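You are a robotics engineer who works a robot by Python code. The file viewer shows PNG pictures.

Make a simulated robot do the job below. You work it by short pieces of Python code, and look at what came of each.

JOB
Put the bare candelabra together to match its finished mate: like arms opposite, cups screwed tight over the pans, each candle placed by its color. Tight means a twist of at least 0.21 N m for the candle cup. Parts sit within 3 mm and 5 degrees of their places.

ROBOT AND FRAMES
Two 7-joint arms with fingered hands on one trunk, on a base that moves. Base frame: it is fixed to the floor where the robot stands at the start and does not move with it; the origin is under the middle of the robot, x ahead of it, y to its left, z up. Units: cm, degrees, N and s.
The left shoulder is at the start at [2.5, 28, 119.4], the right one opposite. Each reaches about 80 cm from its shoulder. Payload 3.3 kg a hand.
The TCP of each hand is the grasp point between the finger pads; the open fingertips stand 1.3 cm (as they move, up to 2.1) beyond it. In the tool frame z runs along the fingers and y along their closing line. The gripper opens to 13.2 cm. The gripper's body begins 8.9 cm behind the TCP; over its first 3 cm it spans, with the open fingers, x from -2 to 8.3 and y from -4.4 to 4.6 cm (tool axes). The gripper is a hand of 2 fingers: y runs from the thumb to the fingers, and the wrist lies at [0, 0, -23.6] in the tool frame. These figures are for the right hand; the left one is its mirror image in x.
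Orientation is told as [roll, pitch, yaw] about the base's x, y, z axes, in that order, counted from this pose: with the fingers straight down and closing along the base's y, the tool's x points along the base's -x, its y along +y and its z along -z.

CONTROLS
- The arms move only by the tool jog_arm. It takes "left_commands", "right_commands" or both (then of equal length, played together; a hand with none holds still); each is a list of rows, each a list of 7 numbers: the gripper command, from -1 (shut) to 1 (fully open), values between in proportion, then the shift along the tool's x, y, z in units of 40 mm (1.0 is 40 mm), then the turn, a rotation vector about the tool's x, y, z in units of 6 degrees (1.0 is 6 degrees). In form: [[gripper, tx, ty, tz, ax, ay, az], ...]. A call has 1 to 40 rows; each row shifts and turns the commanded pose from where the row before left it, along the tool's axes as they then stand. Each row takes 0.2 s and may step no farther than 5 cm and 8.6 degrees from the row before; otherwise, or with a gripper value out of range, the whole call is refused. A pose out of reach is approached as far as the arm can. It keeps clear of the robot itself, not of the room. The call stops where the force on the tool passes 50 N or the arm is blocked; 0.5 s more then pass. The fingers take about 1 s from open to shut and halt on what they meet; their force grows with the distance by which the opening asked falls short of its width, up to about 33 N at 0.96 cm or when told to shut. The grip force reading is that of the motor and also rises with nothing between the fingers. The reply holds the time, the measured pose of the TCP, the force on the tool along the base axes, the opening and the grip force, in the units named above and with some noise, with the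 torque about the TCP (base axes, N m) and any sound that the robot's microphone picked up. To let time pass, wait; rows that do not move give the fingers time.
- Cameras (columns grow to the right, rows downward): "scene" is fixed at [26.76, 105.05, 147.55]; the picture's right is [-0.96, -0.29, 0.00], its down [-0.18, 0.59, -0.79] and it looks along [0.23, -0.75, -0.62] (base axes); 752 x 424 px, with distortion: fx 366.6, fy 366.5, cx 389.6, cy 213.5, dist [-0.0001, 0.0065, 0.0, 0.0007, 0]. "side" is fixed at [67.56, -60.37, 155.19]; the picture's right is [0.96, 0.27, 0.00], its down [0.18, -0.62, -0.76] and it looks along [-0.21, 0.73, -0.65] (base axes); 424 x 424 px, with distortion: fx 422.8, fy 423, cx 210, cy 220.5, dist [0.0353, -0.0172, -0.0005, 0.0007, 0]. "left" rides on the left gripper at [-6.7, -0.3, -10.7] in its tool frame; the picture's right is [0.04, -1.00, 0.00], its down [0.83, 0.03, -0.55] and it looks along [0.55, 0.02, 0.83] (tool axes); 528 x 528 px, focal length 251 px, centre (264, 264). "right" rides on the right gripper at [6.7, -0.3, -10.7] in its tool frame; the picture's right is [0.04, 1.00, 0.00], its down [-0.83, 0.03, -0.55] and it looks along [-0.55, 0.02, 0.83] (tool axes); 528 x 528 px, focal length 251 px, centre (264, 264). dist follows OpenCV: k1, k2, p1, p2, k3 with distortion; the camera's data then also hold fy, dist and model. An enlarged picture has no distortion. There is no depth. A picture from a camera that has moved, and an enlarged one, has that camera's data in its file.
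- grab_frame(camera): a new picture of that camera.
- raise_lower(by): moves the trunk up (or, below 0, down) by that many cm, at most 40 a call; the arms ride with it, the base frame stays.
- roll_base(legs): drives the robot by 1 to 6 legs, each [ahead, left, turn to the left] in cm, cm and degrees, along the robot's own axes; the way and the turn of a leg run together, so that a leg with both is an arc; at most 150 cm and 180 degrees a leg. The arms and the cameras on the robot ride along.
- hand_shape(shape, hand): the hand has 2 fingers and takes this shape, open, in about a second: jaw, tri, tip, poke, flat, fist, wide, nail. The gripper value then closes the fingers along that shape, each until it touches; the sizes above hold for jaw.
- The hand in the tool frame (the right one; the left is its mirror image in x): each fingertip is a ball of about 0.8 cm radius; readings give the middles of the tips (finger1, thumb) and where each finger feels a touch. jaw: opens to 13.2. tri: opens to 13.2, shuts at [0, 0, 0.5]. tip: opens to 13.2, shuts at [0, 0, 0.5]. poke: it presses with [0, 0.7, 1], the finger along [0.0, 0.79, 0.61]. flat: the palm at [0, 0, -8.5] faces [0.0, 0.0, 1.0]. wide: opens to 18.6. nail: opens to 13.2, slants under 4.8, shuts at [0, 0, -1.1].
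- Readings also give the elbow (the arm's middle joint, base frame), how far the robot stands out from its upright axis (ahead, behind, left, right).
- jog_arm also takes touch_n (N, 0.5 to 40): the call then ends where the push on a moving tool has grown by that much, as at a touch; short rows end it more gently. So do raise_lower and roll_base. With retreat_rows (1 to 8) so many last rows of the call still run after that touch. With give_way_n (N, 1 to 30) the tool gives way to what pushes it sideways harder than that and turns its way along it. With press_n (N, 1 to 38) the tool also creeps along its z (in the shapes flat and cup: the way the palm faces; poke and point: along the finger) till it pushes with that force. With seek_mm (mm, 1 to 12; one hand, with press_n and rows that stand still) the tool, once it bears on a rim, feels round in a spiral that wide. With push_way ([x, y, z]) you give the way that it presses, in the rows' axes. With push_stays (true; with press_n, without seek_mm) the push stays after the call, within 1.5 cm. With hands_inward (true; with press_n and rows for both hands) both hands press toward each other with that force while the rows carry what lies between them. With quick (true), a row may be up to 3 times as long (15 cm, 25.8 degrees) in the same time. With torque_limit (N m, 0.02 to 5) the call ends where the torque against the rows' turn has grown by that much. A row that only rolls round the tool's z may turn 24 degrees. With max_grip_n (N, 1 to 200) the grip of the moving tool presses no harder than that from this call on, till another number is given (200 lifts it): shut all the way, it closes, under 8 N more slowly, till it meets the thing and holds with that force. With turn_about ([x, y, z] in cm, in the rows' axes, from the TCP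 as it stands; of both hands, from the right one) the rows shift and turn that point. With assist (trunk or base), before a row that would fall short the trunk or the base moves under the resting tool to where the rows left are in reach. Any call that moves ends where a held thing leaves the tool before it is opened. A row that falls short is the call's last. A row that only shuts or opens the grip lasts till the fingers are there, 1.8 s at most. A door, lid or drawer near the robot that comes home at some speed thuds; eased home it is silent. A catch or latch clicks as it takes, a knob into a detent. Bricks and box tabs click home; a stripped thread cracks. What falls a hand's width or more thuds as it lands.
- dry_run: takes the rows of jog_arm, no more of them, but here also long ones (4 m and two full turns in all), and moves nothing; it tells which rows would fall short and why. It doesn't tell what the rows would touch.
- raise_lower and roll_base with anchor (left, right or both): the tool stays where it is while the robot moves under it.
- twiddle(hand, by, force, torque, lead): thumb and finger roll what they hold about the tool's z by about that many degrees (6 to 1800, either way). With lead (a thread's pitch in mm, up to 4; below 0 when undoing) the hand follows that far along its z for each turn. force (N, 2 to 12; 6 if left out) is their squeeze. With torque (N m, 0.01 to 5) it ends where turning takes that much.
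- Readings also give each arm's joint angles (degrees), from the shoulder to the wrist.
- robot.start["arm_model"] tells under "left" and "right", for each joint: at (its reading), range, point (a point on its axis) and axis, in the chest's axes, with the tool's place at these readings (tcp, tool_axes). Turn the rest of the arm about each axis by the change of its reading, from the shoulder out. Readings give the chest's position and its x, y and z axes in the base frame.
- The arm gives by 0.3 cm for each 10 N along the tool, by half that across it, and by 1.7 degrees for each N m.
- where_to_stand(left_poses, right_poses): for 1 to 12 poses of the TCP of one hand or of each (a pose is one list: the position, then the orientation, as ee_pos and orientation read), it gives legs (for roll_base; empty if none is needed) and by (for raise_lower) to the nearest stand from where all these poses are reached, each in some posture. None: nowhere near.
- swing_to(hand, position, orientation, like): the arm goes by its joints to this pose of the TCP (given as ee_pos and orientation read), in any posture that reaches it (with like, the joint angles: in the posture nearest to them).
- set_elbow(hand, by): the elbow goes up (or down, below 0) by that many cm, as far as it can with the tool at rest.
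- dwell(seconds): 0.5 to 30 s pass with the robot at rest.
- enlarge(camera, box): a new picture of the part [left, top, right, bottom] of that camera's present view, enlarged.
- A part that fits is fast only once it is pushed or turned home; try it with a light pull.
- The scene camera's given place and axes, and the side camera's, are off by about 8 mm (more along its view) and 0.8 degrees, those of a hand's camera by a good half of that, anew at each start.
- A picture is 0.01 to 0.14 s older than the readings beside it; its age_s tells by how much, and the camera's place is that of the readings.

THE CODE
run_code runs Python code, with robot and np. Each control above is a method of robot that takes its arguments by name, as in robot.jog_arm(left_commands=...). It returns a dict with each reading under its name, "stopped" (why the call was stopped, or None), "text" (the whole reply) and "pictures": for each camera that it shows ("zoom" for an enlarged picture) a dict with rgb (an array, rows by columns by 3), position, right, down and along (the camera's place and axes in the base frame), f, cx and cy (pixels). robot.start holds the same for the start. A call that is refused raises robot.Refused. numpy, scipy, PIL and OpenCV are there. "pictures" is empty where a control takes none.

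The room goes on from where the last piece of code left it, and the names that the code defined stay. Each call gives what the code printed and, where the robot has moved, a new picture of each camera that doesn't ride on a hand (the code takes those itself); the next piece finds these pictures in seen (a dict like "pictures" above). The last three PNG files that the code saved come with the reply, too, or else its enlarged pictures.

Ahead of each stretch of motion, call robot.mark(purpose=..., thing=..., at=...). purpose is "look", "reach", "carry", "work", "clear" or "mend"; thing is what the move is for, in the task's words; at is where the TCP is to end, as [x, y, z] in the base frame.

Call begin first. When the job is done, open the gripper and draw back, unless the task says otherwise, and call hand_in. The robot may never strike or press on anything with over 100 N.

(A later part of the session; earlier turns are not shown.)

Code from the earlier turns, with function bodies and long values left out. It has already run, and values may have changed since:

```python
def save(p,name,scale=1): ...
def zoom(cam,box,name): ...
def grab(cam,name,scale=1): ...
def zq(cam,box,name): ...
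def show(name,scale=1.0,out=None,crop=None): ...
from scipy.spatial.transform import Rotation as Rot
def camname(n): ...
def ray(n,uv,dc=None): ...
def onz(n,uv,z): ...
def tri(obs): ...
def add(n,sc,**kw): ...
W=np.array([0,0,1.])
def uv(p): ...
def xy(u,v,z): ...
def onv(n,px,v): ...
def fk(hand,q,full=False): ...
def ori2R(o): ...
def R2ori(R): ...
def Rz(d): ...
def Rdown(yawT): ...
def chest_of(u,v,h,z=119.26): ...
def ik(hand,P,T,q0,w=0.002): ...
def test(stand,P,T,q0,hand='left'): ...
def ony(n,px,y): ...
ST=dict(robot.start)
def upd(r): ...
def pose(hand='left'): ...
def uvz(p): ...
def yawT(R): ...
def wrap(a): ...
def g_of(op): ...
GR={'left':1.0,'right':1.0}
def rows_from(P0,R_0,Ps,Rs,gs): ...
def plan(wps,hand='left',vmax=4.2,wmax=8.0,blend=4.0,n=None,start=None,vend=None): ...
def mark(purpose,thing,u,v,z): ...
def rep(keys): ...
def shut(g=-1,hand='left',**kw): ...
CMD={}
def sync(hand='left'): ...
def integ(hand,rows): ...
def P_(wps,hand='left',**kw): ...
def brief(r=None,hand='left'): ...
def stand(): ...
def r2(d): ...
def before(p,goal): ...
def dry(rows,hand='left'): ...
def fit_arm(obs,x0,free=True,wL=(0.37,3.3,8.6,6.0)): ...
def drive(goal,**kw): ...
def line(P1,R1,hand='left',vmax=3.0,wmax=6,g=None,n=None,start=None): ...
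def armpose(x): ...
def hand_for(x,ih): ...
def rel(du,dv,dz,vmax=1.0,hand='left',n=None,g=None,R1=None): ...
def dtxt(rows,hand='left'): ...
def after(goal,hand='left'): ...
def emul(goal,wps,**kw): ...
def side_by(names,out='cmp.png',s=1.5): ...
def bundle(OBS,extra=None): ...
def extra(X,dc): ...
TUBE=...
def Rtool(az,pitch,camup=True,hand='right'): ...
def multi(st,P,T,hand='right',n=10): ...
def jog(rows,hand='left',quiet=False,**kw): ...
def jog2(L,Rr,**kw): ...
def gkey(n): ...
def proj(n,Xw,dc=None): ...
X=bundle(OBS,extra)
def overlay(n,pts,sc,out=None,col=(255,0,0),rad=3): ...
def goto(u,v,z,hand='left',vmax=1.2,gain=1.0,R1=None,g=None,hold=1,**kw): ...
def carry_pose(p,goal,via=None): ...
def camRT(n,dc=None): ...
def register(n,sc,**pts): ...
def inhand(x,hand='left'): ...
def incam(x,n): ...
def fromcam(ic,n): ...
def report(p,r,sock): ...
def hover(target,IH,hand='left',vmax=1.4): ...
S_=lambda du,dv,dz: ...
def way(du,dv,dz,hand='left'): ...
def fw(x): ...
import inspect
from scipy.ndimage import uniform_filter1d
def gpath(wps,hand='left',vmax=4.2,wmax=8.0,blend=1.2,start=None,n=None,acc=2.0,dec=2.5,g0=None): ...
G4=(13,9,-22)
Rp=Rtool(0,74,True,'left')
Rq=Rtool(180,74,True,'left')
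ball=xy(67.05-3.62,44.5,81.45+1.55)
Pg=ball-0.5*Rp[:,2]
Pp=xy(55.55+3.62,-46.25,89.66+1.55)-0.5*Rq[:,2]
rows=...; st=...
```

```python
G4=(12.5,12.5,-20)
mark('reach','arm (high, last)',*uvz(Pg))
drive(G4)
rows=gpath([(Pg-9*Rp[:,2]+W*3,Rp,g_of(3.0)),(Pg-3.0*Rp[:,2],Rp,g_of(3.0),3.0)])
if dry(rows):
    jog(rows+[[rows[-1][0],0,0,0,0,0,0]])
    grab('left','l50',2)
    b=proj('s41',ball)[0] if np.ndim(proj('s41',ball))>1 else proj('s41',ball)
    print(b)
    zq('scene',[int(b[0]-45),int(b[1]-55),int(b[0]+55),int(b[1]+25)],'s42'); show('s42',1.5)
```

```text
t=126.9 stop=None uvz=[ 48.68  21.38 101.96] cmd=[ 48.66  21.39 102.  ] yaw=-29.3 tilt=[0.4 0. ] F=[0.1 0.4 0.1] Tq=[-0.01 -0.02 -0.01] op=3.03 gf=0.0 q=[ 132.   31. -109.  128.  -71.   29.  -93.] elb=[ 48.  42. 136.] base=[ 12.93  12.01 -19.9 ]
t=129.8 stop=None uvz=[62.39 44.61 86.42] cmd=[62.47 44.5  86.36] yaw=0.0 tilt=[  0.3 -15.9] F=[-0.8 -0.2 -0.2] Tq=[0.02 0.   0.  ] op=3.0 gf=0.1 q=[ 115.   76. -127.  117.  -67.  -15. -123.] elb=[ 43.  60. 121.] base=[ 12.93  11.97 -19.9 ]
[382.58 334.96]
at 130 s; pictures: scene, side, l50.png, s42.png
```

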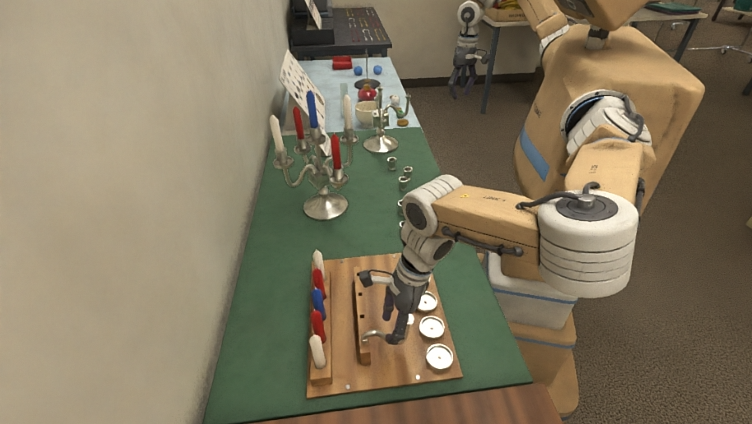

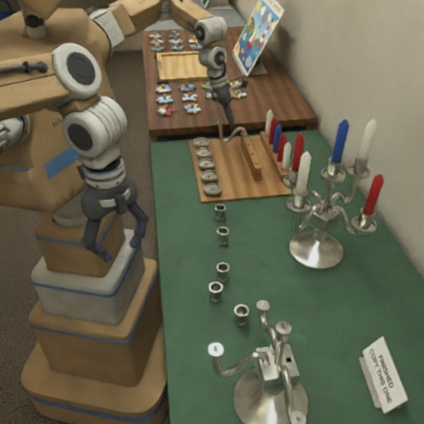

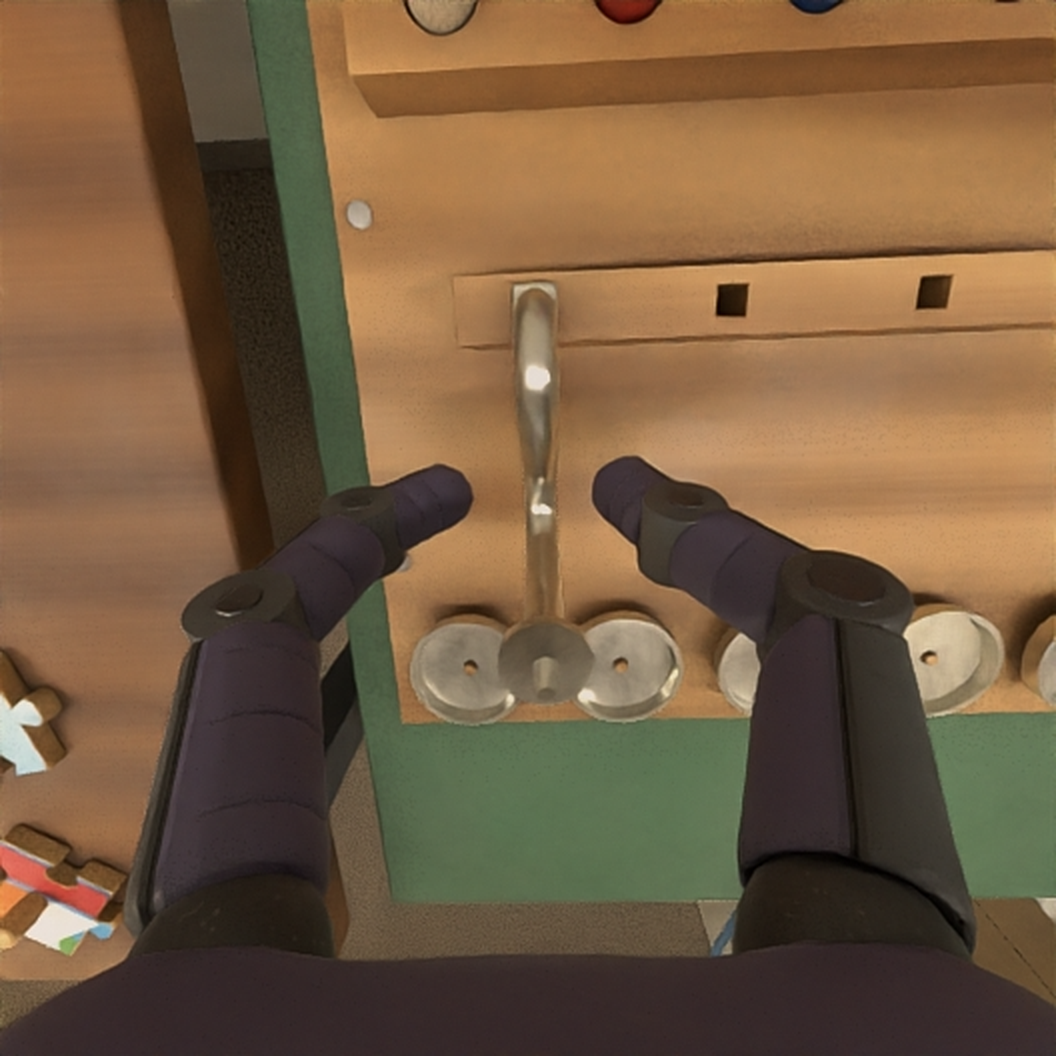

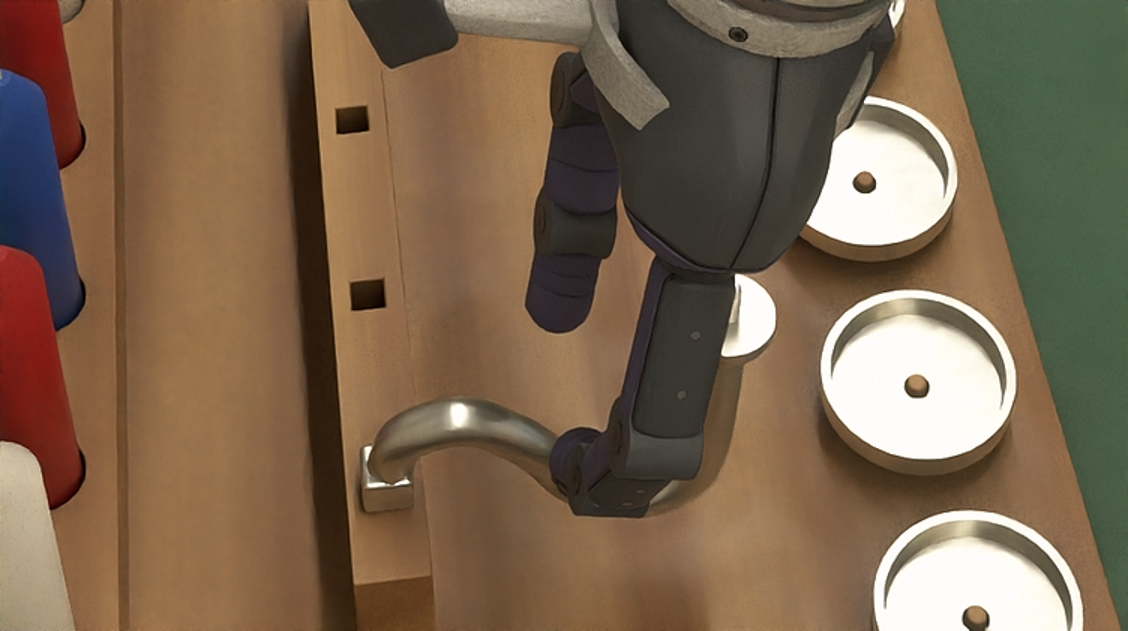

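```python
for k,px,z in [('A3',(732,300),81.45),('A2',(935,292),81.45),('D4',(545,660),87.4),('S4',(546,689),88.5),('G5',(470,666),77.95),('G4',(620,663),77.95),('G2',(929,658),77.95),('N2',(359,214),76.8),('collarTL',(513,285),82.45),('collarTR',(556,283),82.45)]:
    print(k,uv(onz('l50',np.array(px)/2,z)).round(2), uv(X[k]).round(2) if k in X else '')
# tube centre line in the scene zoom s40 on plane v=44.5
for a,b in [((780,452),(740,532)),((850,492),(800,578)),((900,540),(850,622))]:
    pa=uv(onv('s40',np.array(a)/2,44.5)); pb=uv(onv('s40',np.array(b)/2,44.5)); print(pa.round(2),pb.round(2),((pa+pb)/2).round(2))
print('disc',uv(onv('s40',np.array((1219,235))/2,44.48)).round(2),'collar',uv(onv('s40',np.array((448,658))/2,44.5+.63)).round(2),uv(onv('s40',np.array((546,648))/2,44.5+.63)).round(2))
pts=[xy(67.05-x,44.5,81.45+h) for x,h in TUBE]+[ball]
overlay('s40',pts,2,'o1'); 
P,R=pose(); tips=[P+R@np.array(t) for t in ST['left_fingertips']]
overlay('s42',pts+tips,1.5,'o2'); overlay('l50',pts+tips,2,'o3')
```

```text
A3 [67.22 38.47 81.45] 
A2 [67.22 32.46 81.45] 
D4 [58.65 44.43 87.4 ] [58.43 44.46 87.4 ]
S4 [58.61 44.43 88.5 ] [58.4  44.48 88.51]
G5 [52.42 47.92 77.95] [52.19 47.94 77.94]
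G4 [52.42 41.   77.95] [52.19 40.95 77.96]
G2 [52.35 27.07 77.95] [52.21 26.95 77.96]
N2 [71.18 50.92 76.8 ] [71.18 50.98 76.81]
collarTL [67.74 45.04 82.45] 
collarTR [67.74 43.82 82.45] 
[63.6  44.5  84.11] [64.11 44.5  82.53] [63.86 44.5  83.32]
[62.77 44.5  83.1 ] [63.4  44.5  81.39] [63.08 44.5  82.24]
[62.17 44.5  81.95] [62.8 44.5 80.3] [62.48 44.5  81.12]
disc [58.42 44.48 87.42] collar [67.71 45.13 81.61] [66.53 45.13 81.57]
at 130 s; pictures: o1.png, o2.png, o3.png
```

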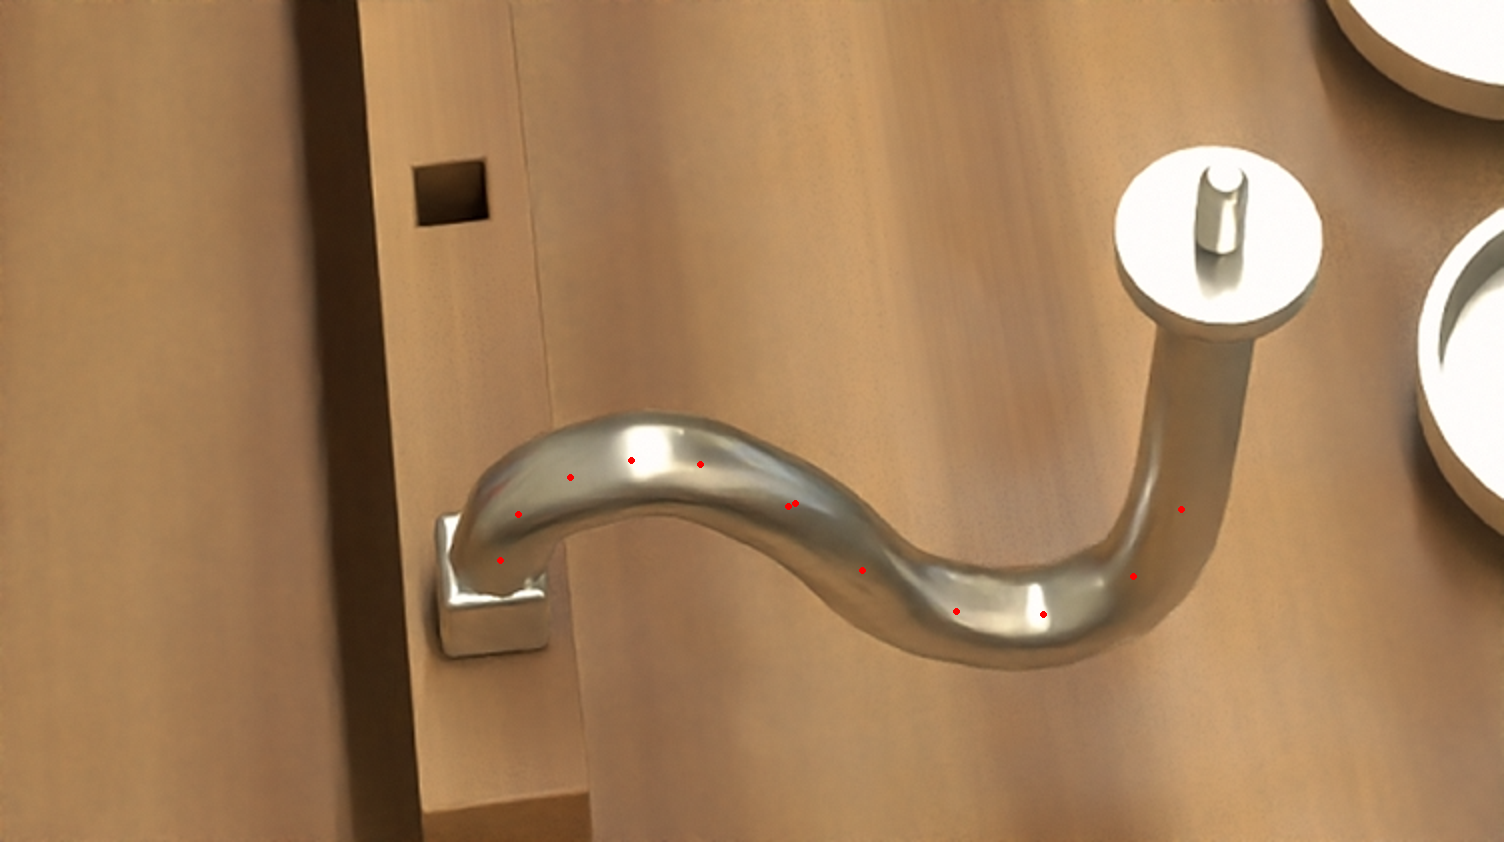

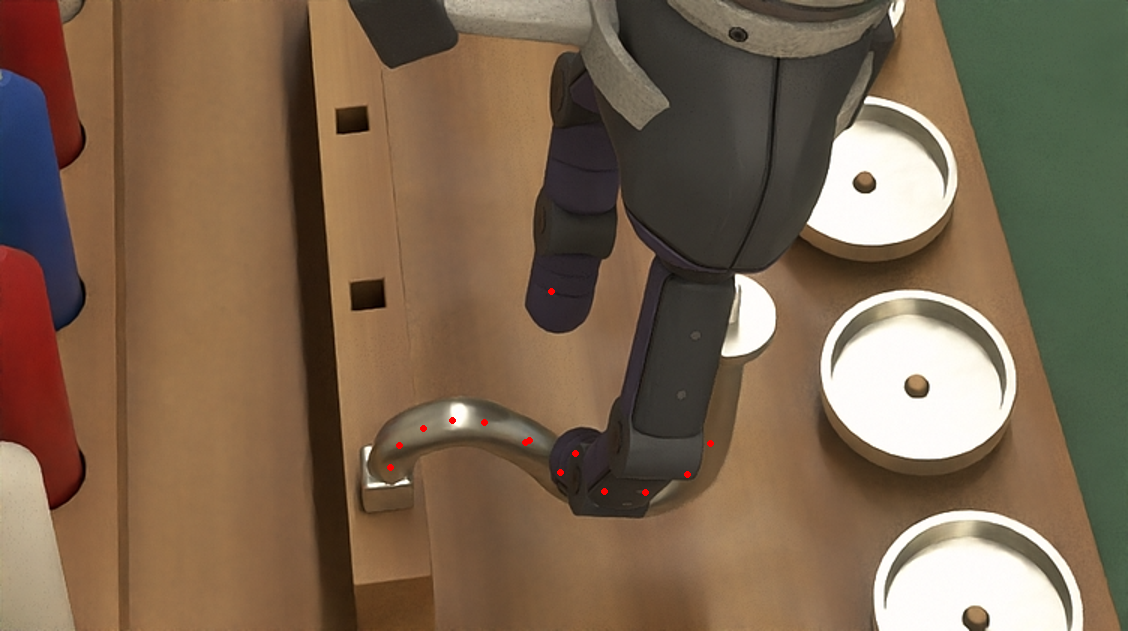

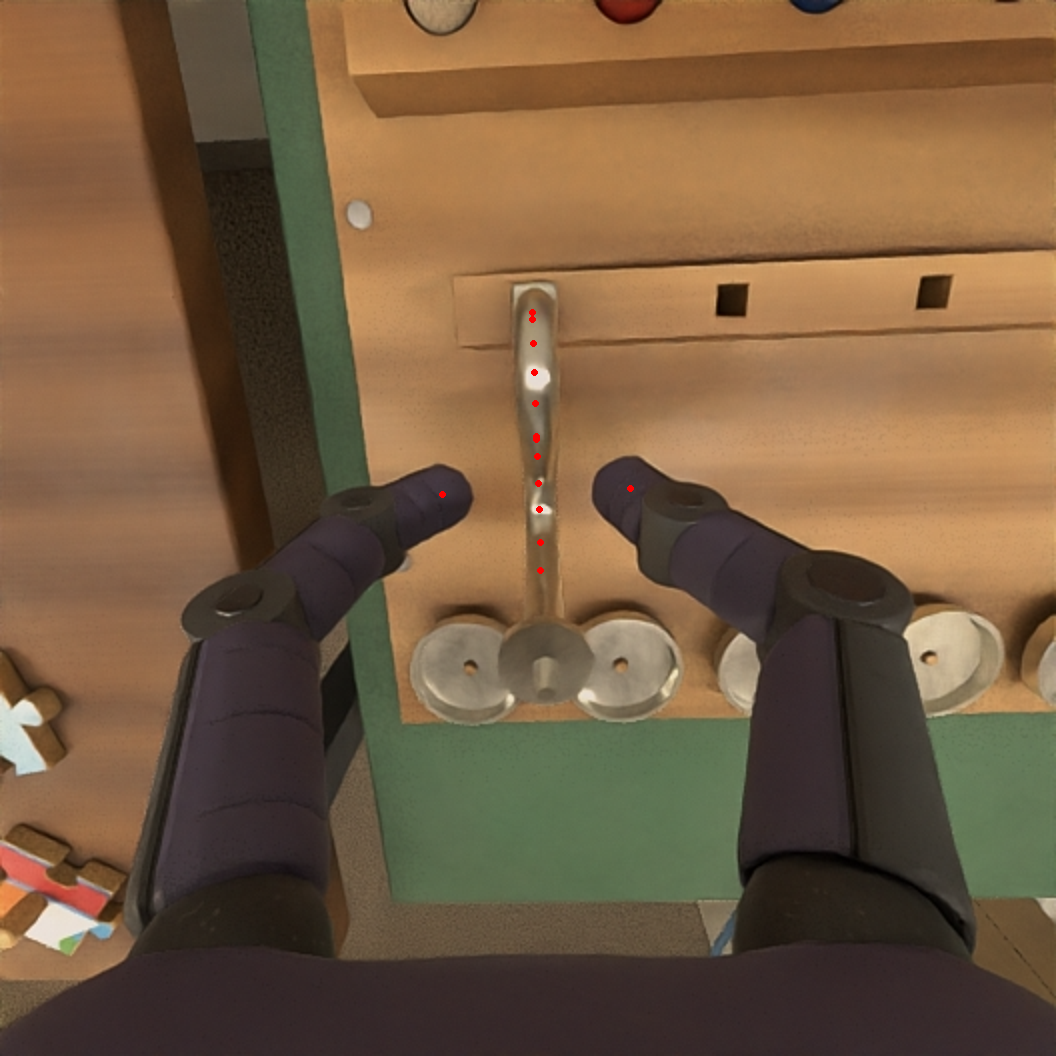

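```python
mark('reach','arm (high, last)',63.56,44.43,83.53)
goto(63.56,44.43,83.53,vmax=1.2,gain=0.6,g=g_of(2.0))
zq('left',[190,170,350,330],'l51'); show('l51',1.5)
zq('scene',[355,310,415,355],'s43')
P,R=pose(); tips=[P+R@np.array(t) for t in ST['left_fingertips']]; print([uv(t) for t in tips])
overlay('s43',pts+tips,1.5,'o2')
```

```text
t=131.0 stop=None uvz=[63.7  44.43 83.4 ] cmd=[63.61 44.37 83.5 ] yaw=0.0 tilt=[  0.3 -15.9] F=[-0.4  0.4  0.1] Tq=[-0.01  0.02  0.03] op=1.97 gf=0.1 q=[ 109.   73. -128.  111.  -59.  -16. -126.] elb=[ 44.  59. 121.] base=[ 12.93  11.97 -19.9 ]
[array([63.85, 46.1 , 82.93]), array([63.9 , 42.46, 82.85])]
at 131 s; pictures: scene, side, l51.png, o2.png
```

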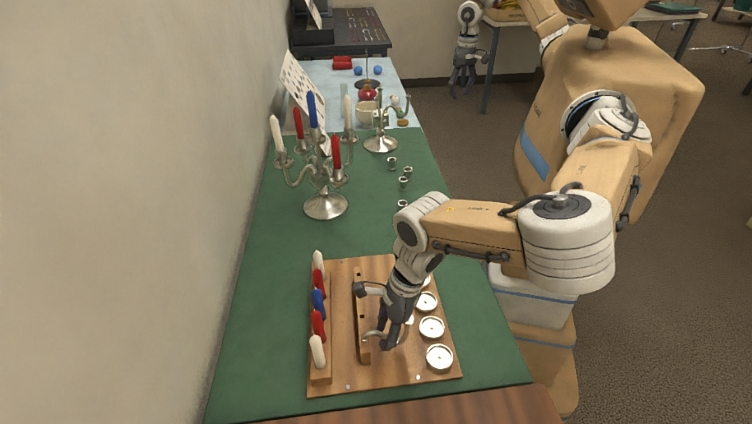

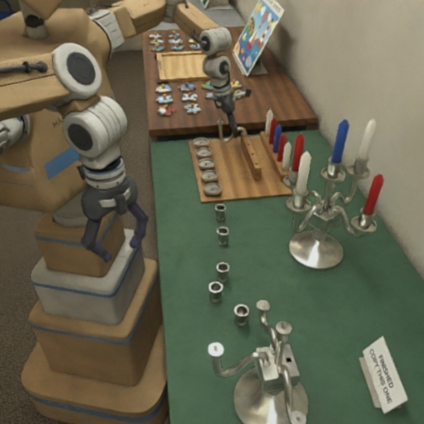

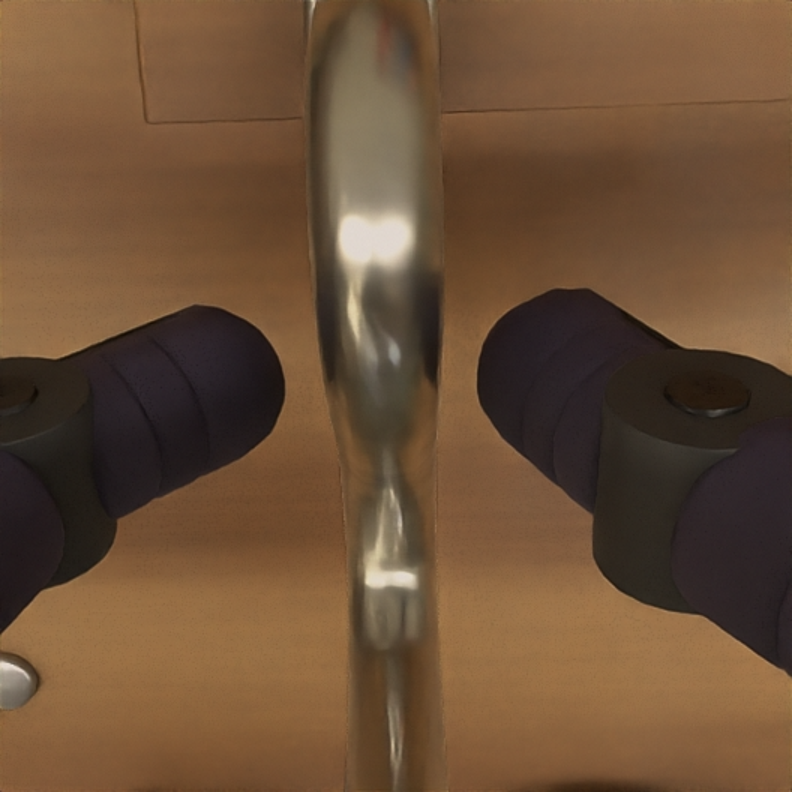

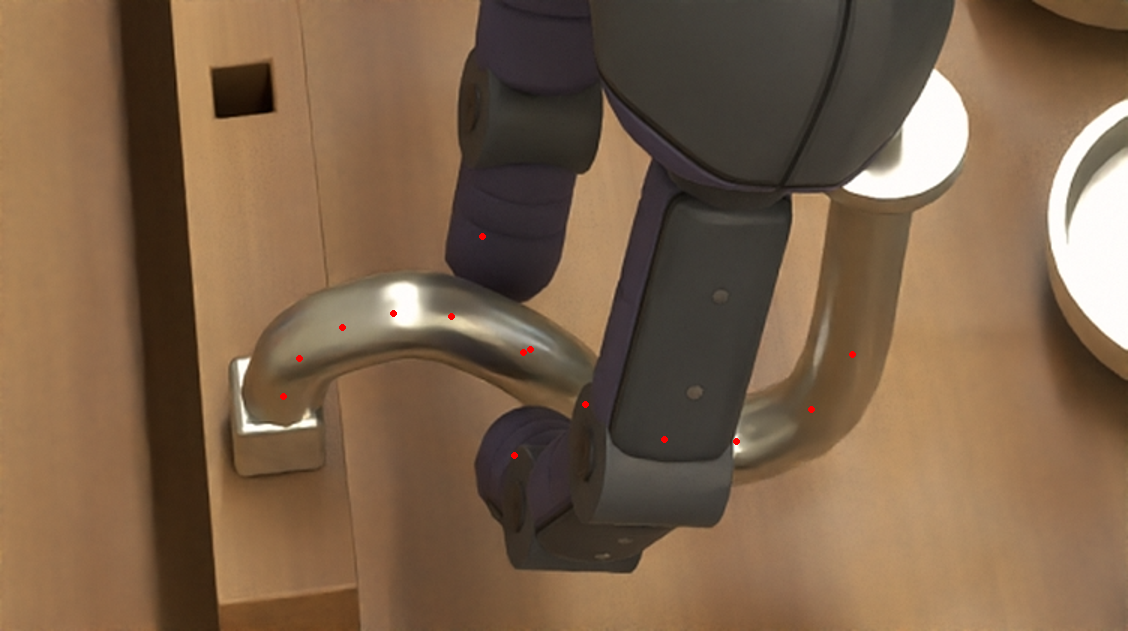

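```python
jog(rel(-0.13,0,0.09,n=1,g=g_of(1.6))+[[g_of(1.6),0,0,0,0,0,0]])
P,R=pose(); b=uv(P+0.52*R[:,2]); off=(b[0]-63.72)*0.83-(b[2]-83.05)*0.55; print(b,off)
if abs(off)<0.08:
    r=shut(-1,max_grip_n=7); print(ST['left_fingertips'],ST.get('left_touch'), [k for k in ST if 'touch' in k])
```

```text
t=131.9 stop=None uvz=[63.45 44.47 83.52] cmd=[63.48 44.37 83.59] yaw=0.0 tilt=[  0.3 -15.9] F=[-0.8  0.2  0.3] Tq=[-0.02 -0.01 -0.03] op=1.56 gf=0.0 q=[ 109.   74. -128.  112.  -59.  -17. -125.] elb=[ 44.  60. 121.] base=[ 12.93  11.97 -19.9 ]
[63.6  44.47 83.02] -0.08309999999999725
at 132 s; pictures: scene, side
```

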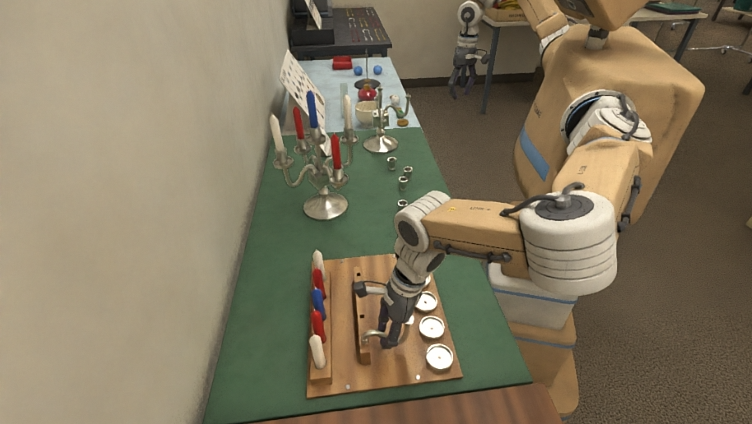

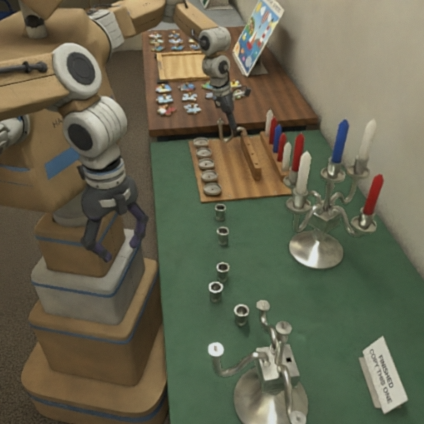

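```python
zq('scene',[366,320,398,350],'s44'); show('s44',2)
print(ST['left_fingertips'])
```

```text
[[0.01, 1.55, 0.48], [-0.02, -1.58, 0.53]]
at 132 s; pictures: s44.png
```

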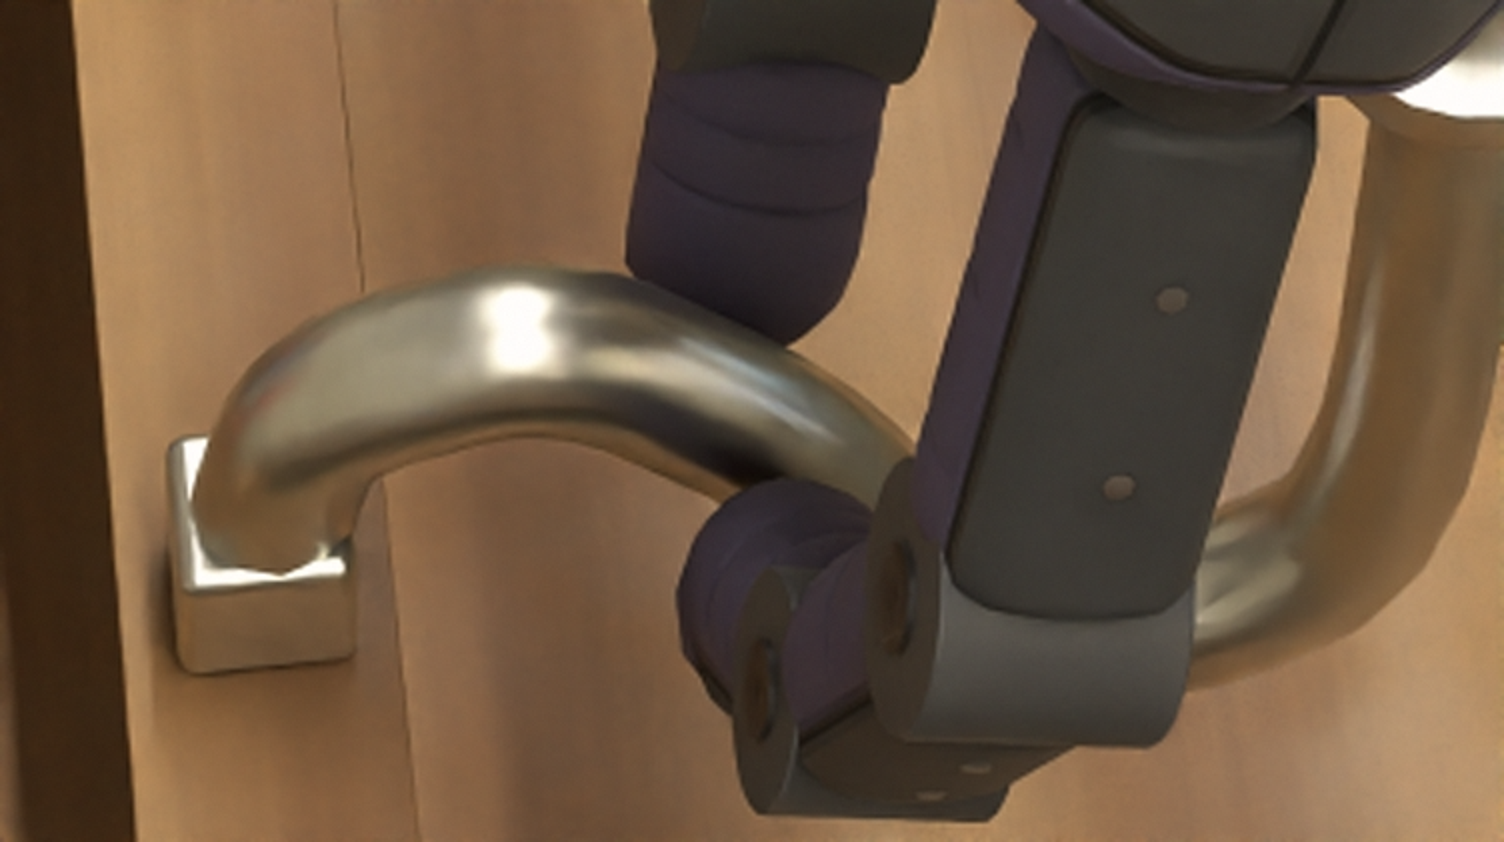

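```python
jog(rel(0.09,0,-0.05,n=1),quiet=True)
r=shut(-1,max_grip_n=7); print(ST['left_fingertips'], [ (k,ST[k]) for k in r if 'touch' in k])
```

```text
t=133.3 stop=None uvz=[63.54 44.51 83.54] cmd=[63.57 44.37 83.54] yaw=0.0 tilt=[  0.3 -15.9] F=[ 0.3 -1.  -0.1] Tq=[-0.02 -0.   -0.02] op=0.73 gf=7.0 q=[ 109.   74. -128.  112.  -59.  -17. -125.] elb=[ 44.  60. 121.] base=[ 12.93  11.97 -19.9 ]
   | left_mean force: [-0.12, -0.54, 0.16] | left_touch: [[-0.04, 0.63, 0.49], [-0.02, -0.53, 0.58]] | right_mean force: [0.21, -0.13, -0.07]
[[0.02, 1.18, 0.48], [-0.06, -1.22, 0.48]] [('left_touch', [[-0.04, 0.63, 0.49], [-0.02, -0.53, 0.58]])]
at 133 s; pictures: scene, side
```

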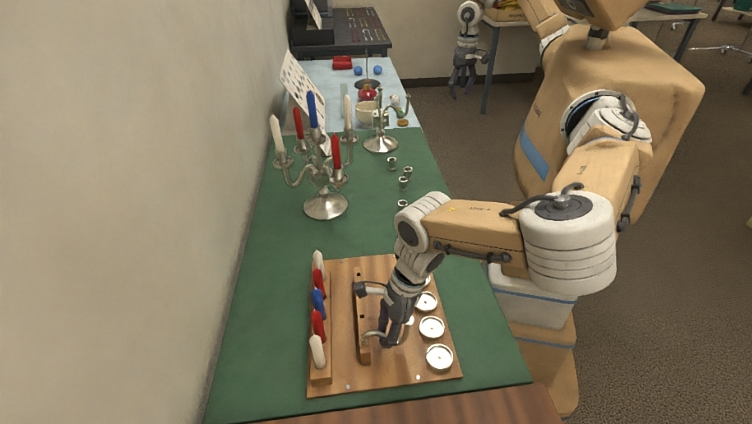

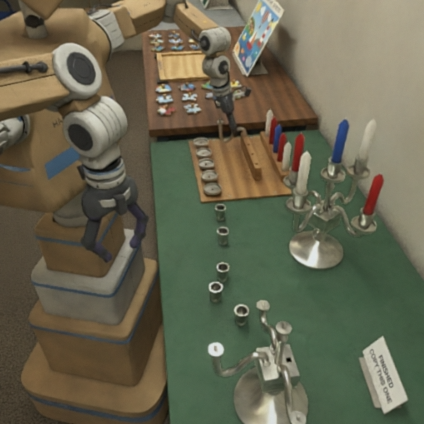

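```python
grab('left','l52',2); Pk,Rk=pose()
mark('carry','arm (high, last)',63.55,44.45,89.0)
P,R=CMD['left']
Ps=[P+W*h for h in [0,0.05,0.17,0.42,0.9,1.4,1.9,2.4,2.9,3.5,4.2,5.0,5.5]]
rows=rows_from(P,R,Ps,[R]*len(Ps),[-1]*len(Ps))
r=jog(rows,max_grip_n=20,touch_n=4.5); print(ST['left_fingertips'],r.get('left_touch'))
grab('left','l53',2); zq('scene',[340,280,440,360],'s45'); show('s45',1.5)
```

```text
t=136.6 stop=None uvz=[63.4  44.58 89.03] cmd=[63.57 44.37 89.04] yaw=0.0 tilt=[  0.2 -16. ] F=[-0.3 -0.1 -0.7] Tq=[ 0.01 -0.01  0.  ] op=0.6 gf=20.3 q=[ 117.   76. -123.  115.  -72.  -12. -122.] elb=[ 43.  60. 122.] base=[ 12.93  11.97 -19.9 ]
   | left_touch: [[0.03, 0.59, 0.44], [0.04, -0.62, 0.44]]
[[0.02, 1.18, 0.48], [0.0, -1.13, 0.5]] [[0.03, 0.59, 0.44], [0.04, -0.62, 0.44]]
at 137 s; pictures: scene, side, l52.png, l53.png, s45.png
```

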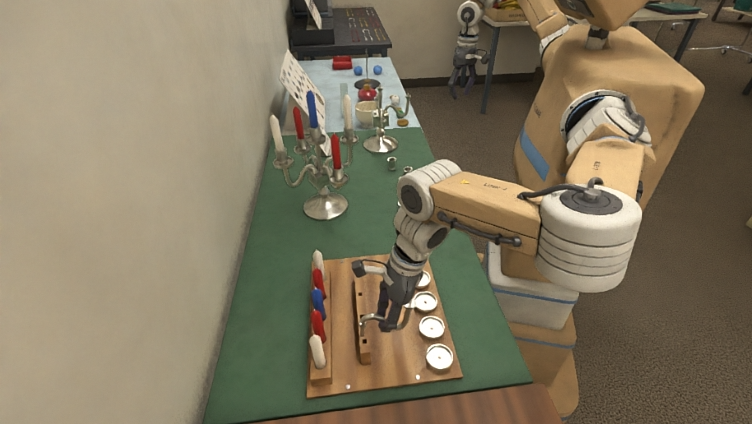

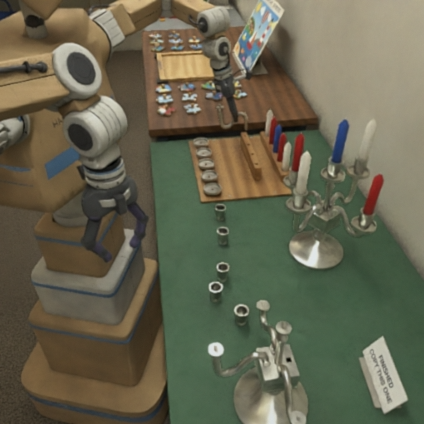

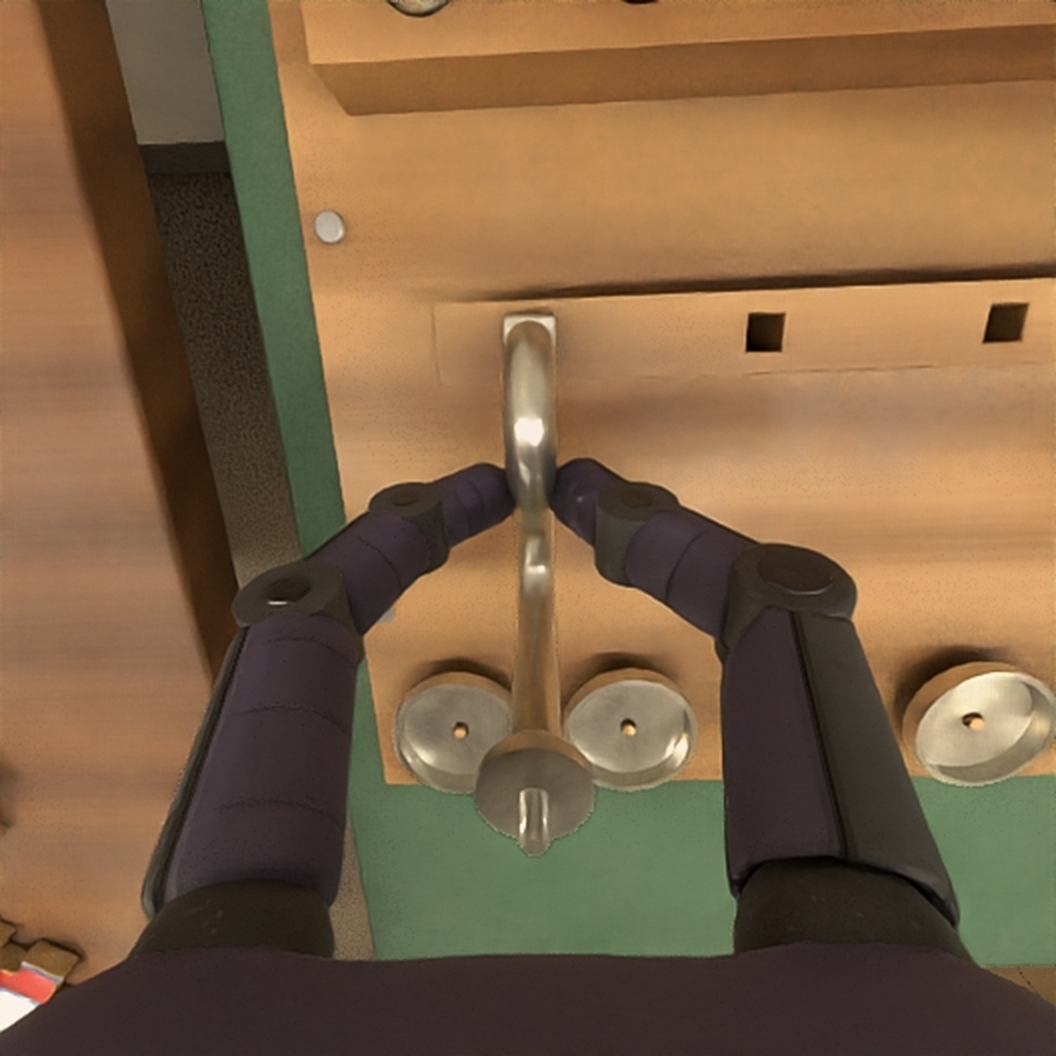

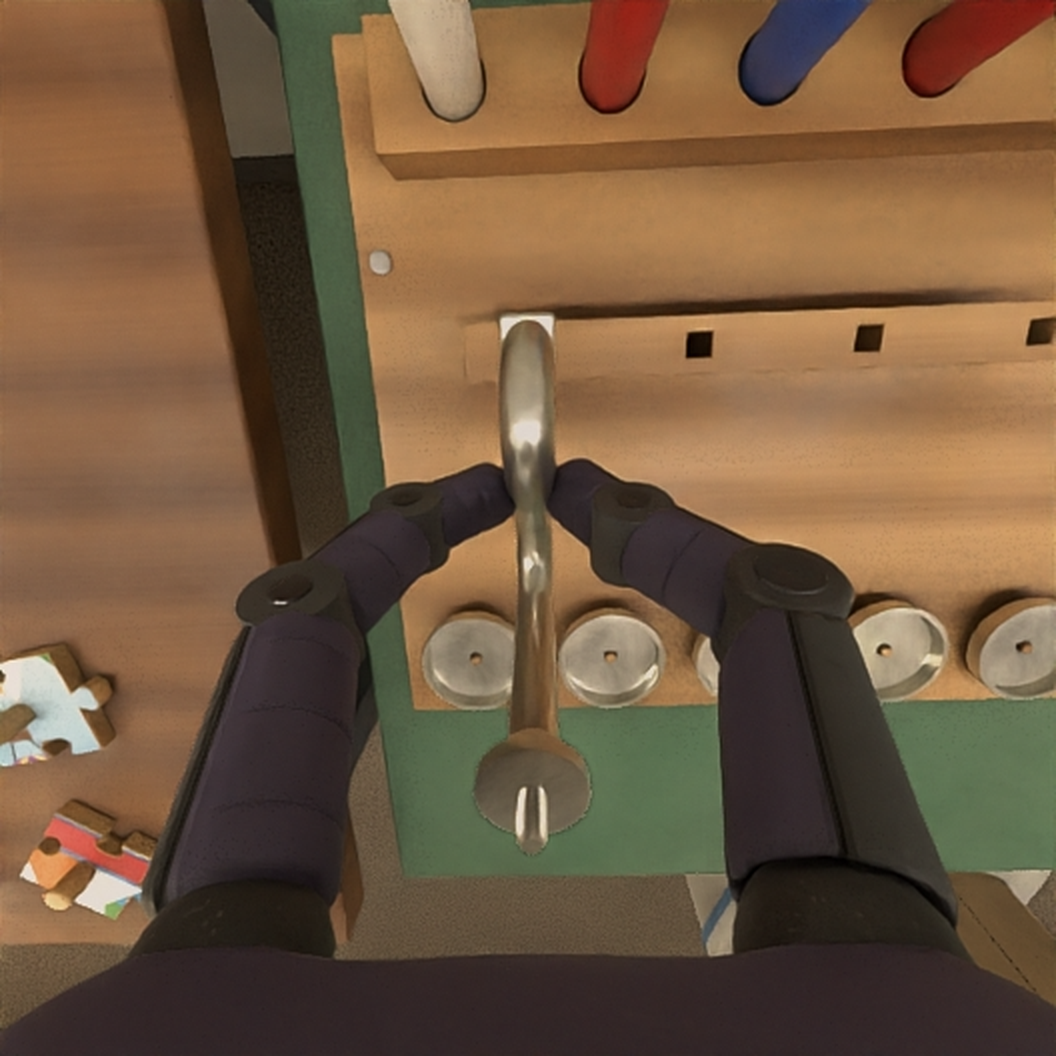

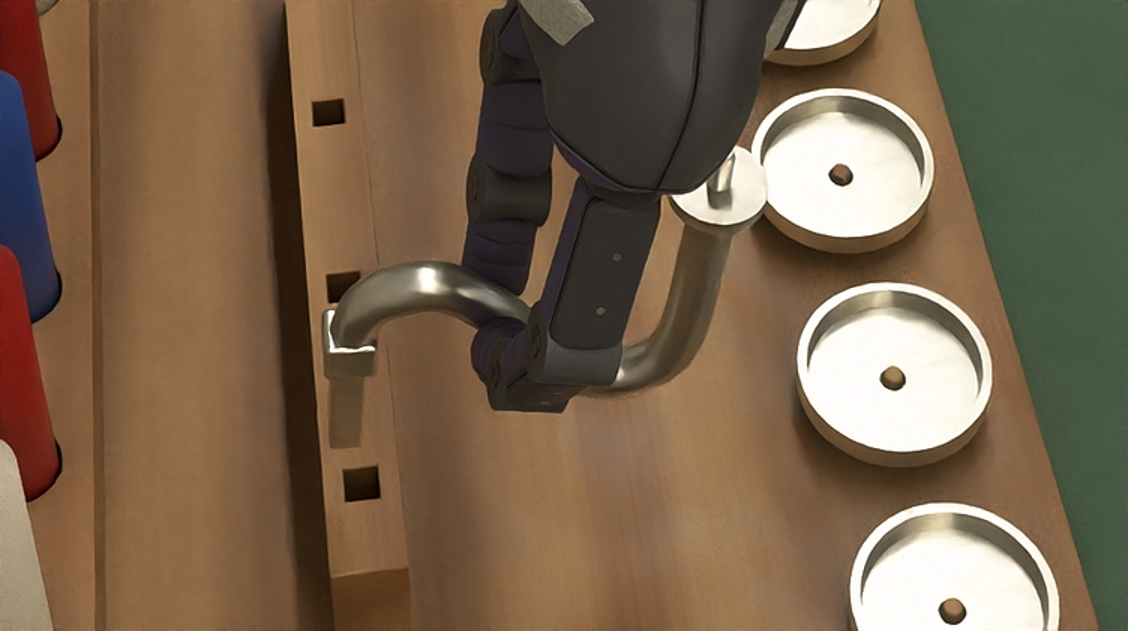

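```python
pa,ra=armpose([67.2,44.45,81.5,180,0,0]); IH=(Rk.T@(pa-Pk),Rk.T@ra)
def toNow(P,R,goal):
    s=stand(); Rr=Rz(s[2]-goal[2]); return Rr@(P-xy(goal[0],goal[1],0))+xy(s[0],s[1],0),Rr@R
sock=np.array([55.55,-46.25,89.66])
Ph,Rh=hand_for([55.55+.5,-46.25,89.66+3.48+0.9,0,0,0],IH); Ps_,Rs_=hand_for([55.55,-46.25,89.66,0,0,0],IH)
print(uv(Ph),uv(Ps_))
for G in [(13,-34,-40),(13,-36,-38),(14,-36,-34),(13.5,-37,-42)]:
    Pc,Rc=toNow(xy(50,-30,102),Rz(-25)@Rh,G); print('carry now',uv(Pc),yawT(Rc))
    P,R=CMD['left']
    w=[(P+xy(-2,-1,6),Rz(15)@R,-1),(0.5*(P+Pc)+xy(-2,0,5),Rz(90)@R,-1),(Pc,Rc,-1)]
    w2=[toNow(xy(60,-38,99.5),Rz(-8)@Rh,G)+(-1,),toNow(Ph+xy(1,0.5,0.6),Rh,G)+(-1,),toNow(Ps_,Rs_,G)+(-1,)]
    rows=gpath(w+w2,wmax=8.4,vmax=4.8); print(G,len(rows),dtxt(rows)[:200])
```

```text
[ 59.71 -46.31  96.08] [ 59.21 -46.31  91.7 ]
carry now [ 46.31  28.44 102.  ] -184.85810459344722
(13, -34, -40) 29 every row is in reach
carry now [ 46.24  29.17 102.  ] -186.8581045934472
(13, -36, -38) 29 every row is in reach
carry now [ 46.39  26.56 102.  ] -190.8581045934472
(14, -36, -34) 28 every row is in reach
carry now [ 44.12  32.19 102.  ] -182.8581045934472
(13.5, -37, -42) 29 every row is in reach
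at 137 s; pictures: scene, side
```

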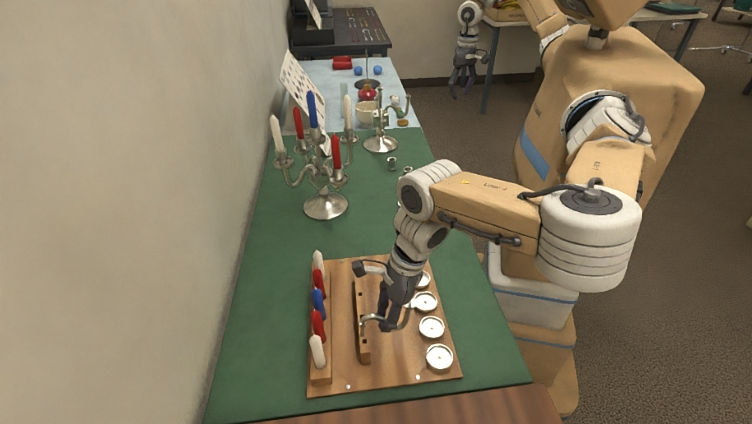

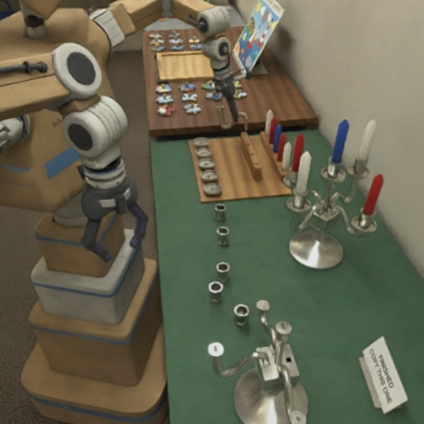

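```python
G=(13,-35.5,-38)
mark('carry','arm (high, last)',*uvz(Ps_))
Pc,Rc=toNow(xy(50,-30,102),Rz(-25)@Rh,G); P,R=CMD['left']
rows=gpath([(P+xy(-2,-1,6),Rz(15)@R,-1),(0.5*(P+Pc)+xy(-2,0,5),Rz(90)@R,-1),(Pc,Rc,-1)],wmax=8.2)
if dry(rows):
    r=jog(rows); print(r.get('left_touch'))
    if not r['stopped']:
        r=drive(G); print(r.get('left_touch'))
        grab('left','l54',2)
```

```text
t=141.9 stop=None uvz=[ 46.34  28.68 102.01] cmd=[ 46.39  28.69 102.  ] yaw=173.3 tilt=[ 1.5 15.5] F=[ 0.2  0.4 -1.1] Tq=[-0.02  0.04  0.01] op=0.62 gf=20.1 q=[ 139.   42. -123.  127.  -69.   43.   94.] elb=[ 47.  48. 136.] base=[ 12.93  11.97 -19.9 ]
   | left_touch: [[-0.08, 0.64, 0.45], [0.1, -0.66, 0.52]]
[[-0.08, 0.64, 0.45], [0.1, -0.66, 0.52]]
t=144.8 stop=None uvz=[ 49.47 -29.95 101.89] cmd=[ 49.52 -29.96 101.88] yaw=155.2 tilt=[ 6.4 14.4] F=[-0.2  0.1 -0.2] Tq=[0.02 0.01 0.  ] op=0.62 gf=20.2 q=[ 139.   42. -123.  127.  -69.   43.   94.] elb=[ 56. -12. 136.] base=[ 12.36 -35.47 -38.5 ]
   | left_touch: [[-0.04, 0.61, 0.51], [-0.08, -0.7, 0.49]]
[[-0.04, 0.61, 0.51], [-0.08, -0.7, 0.49]]
at 145 s; pictures: scene, side, l54.png
```

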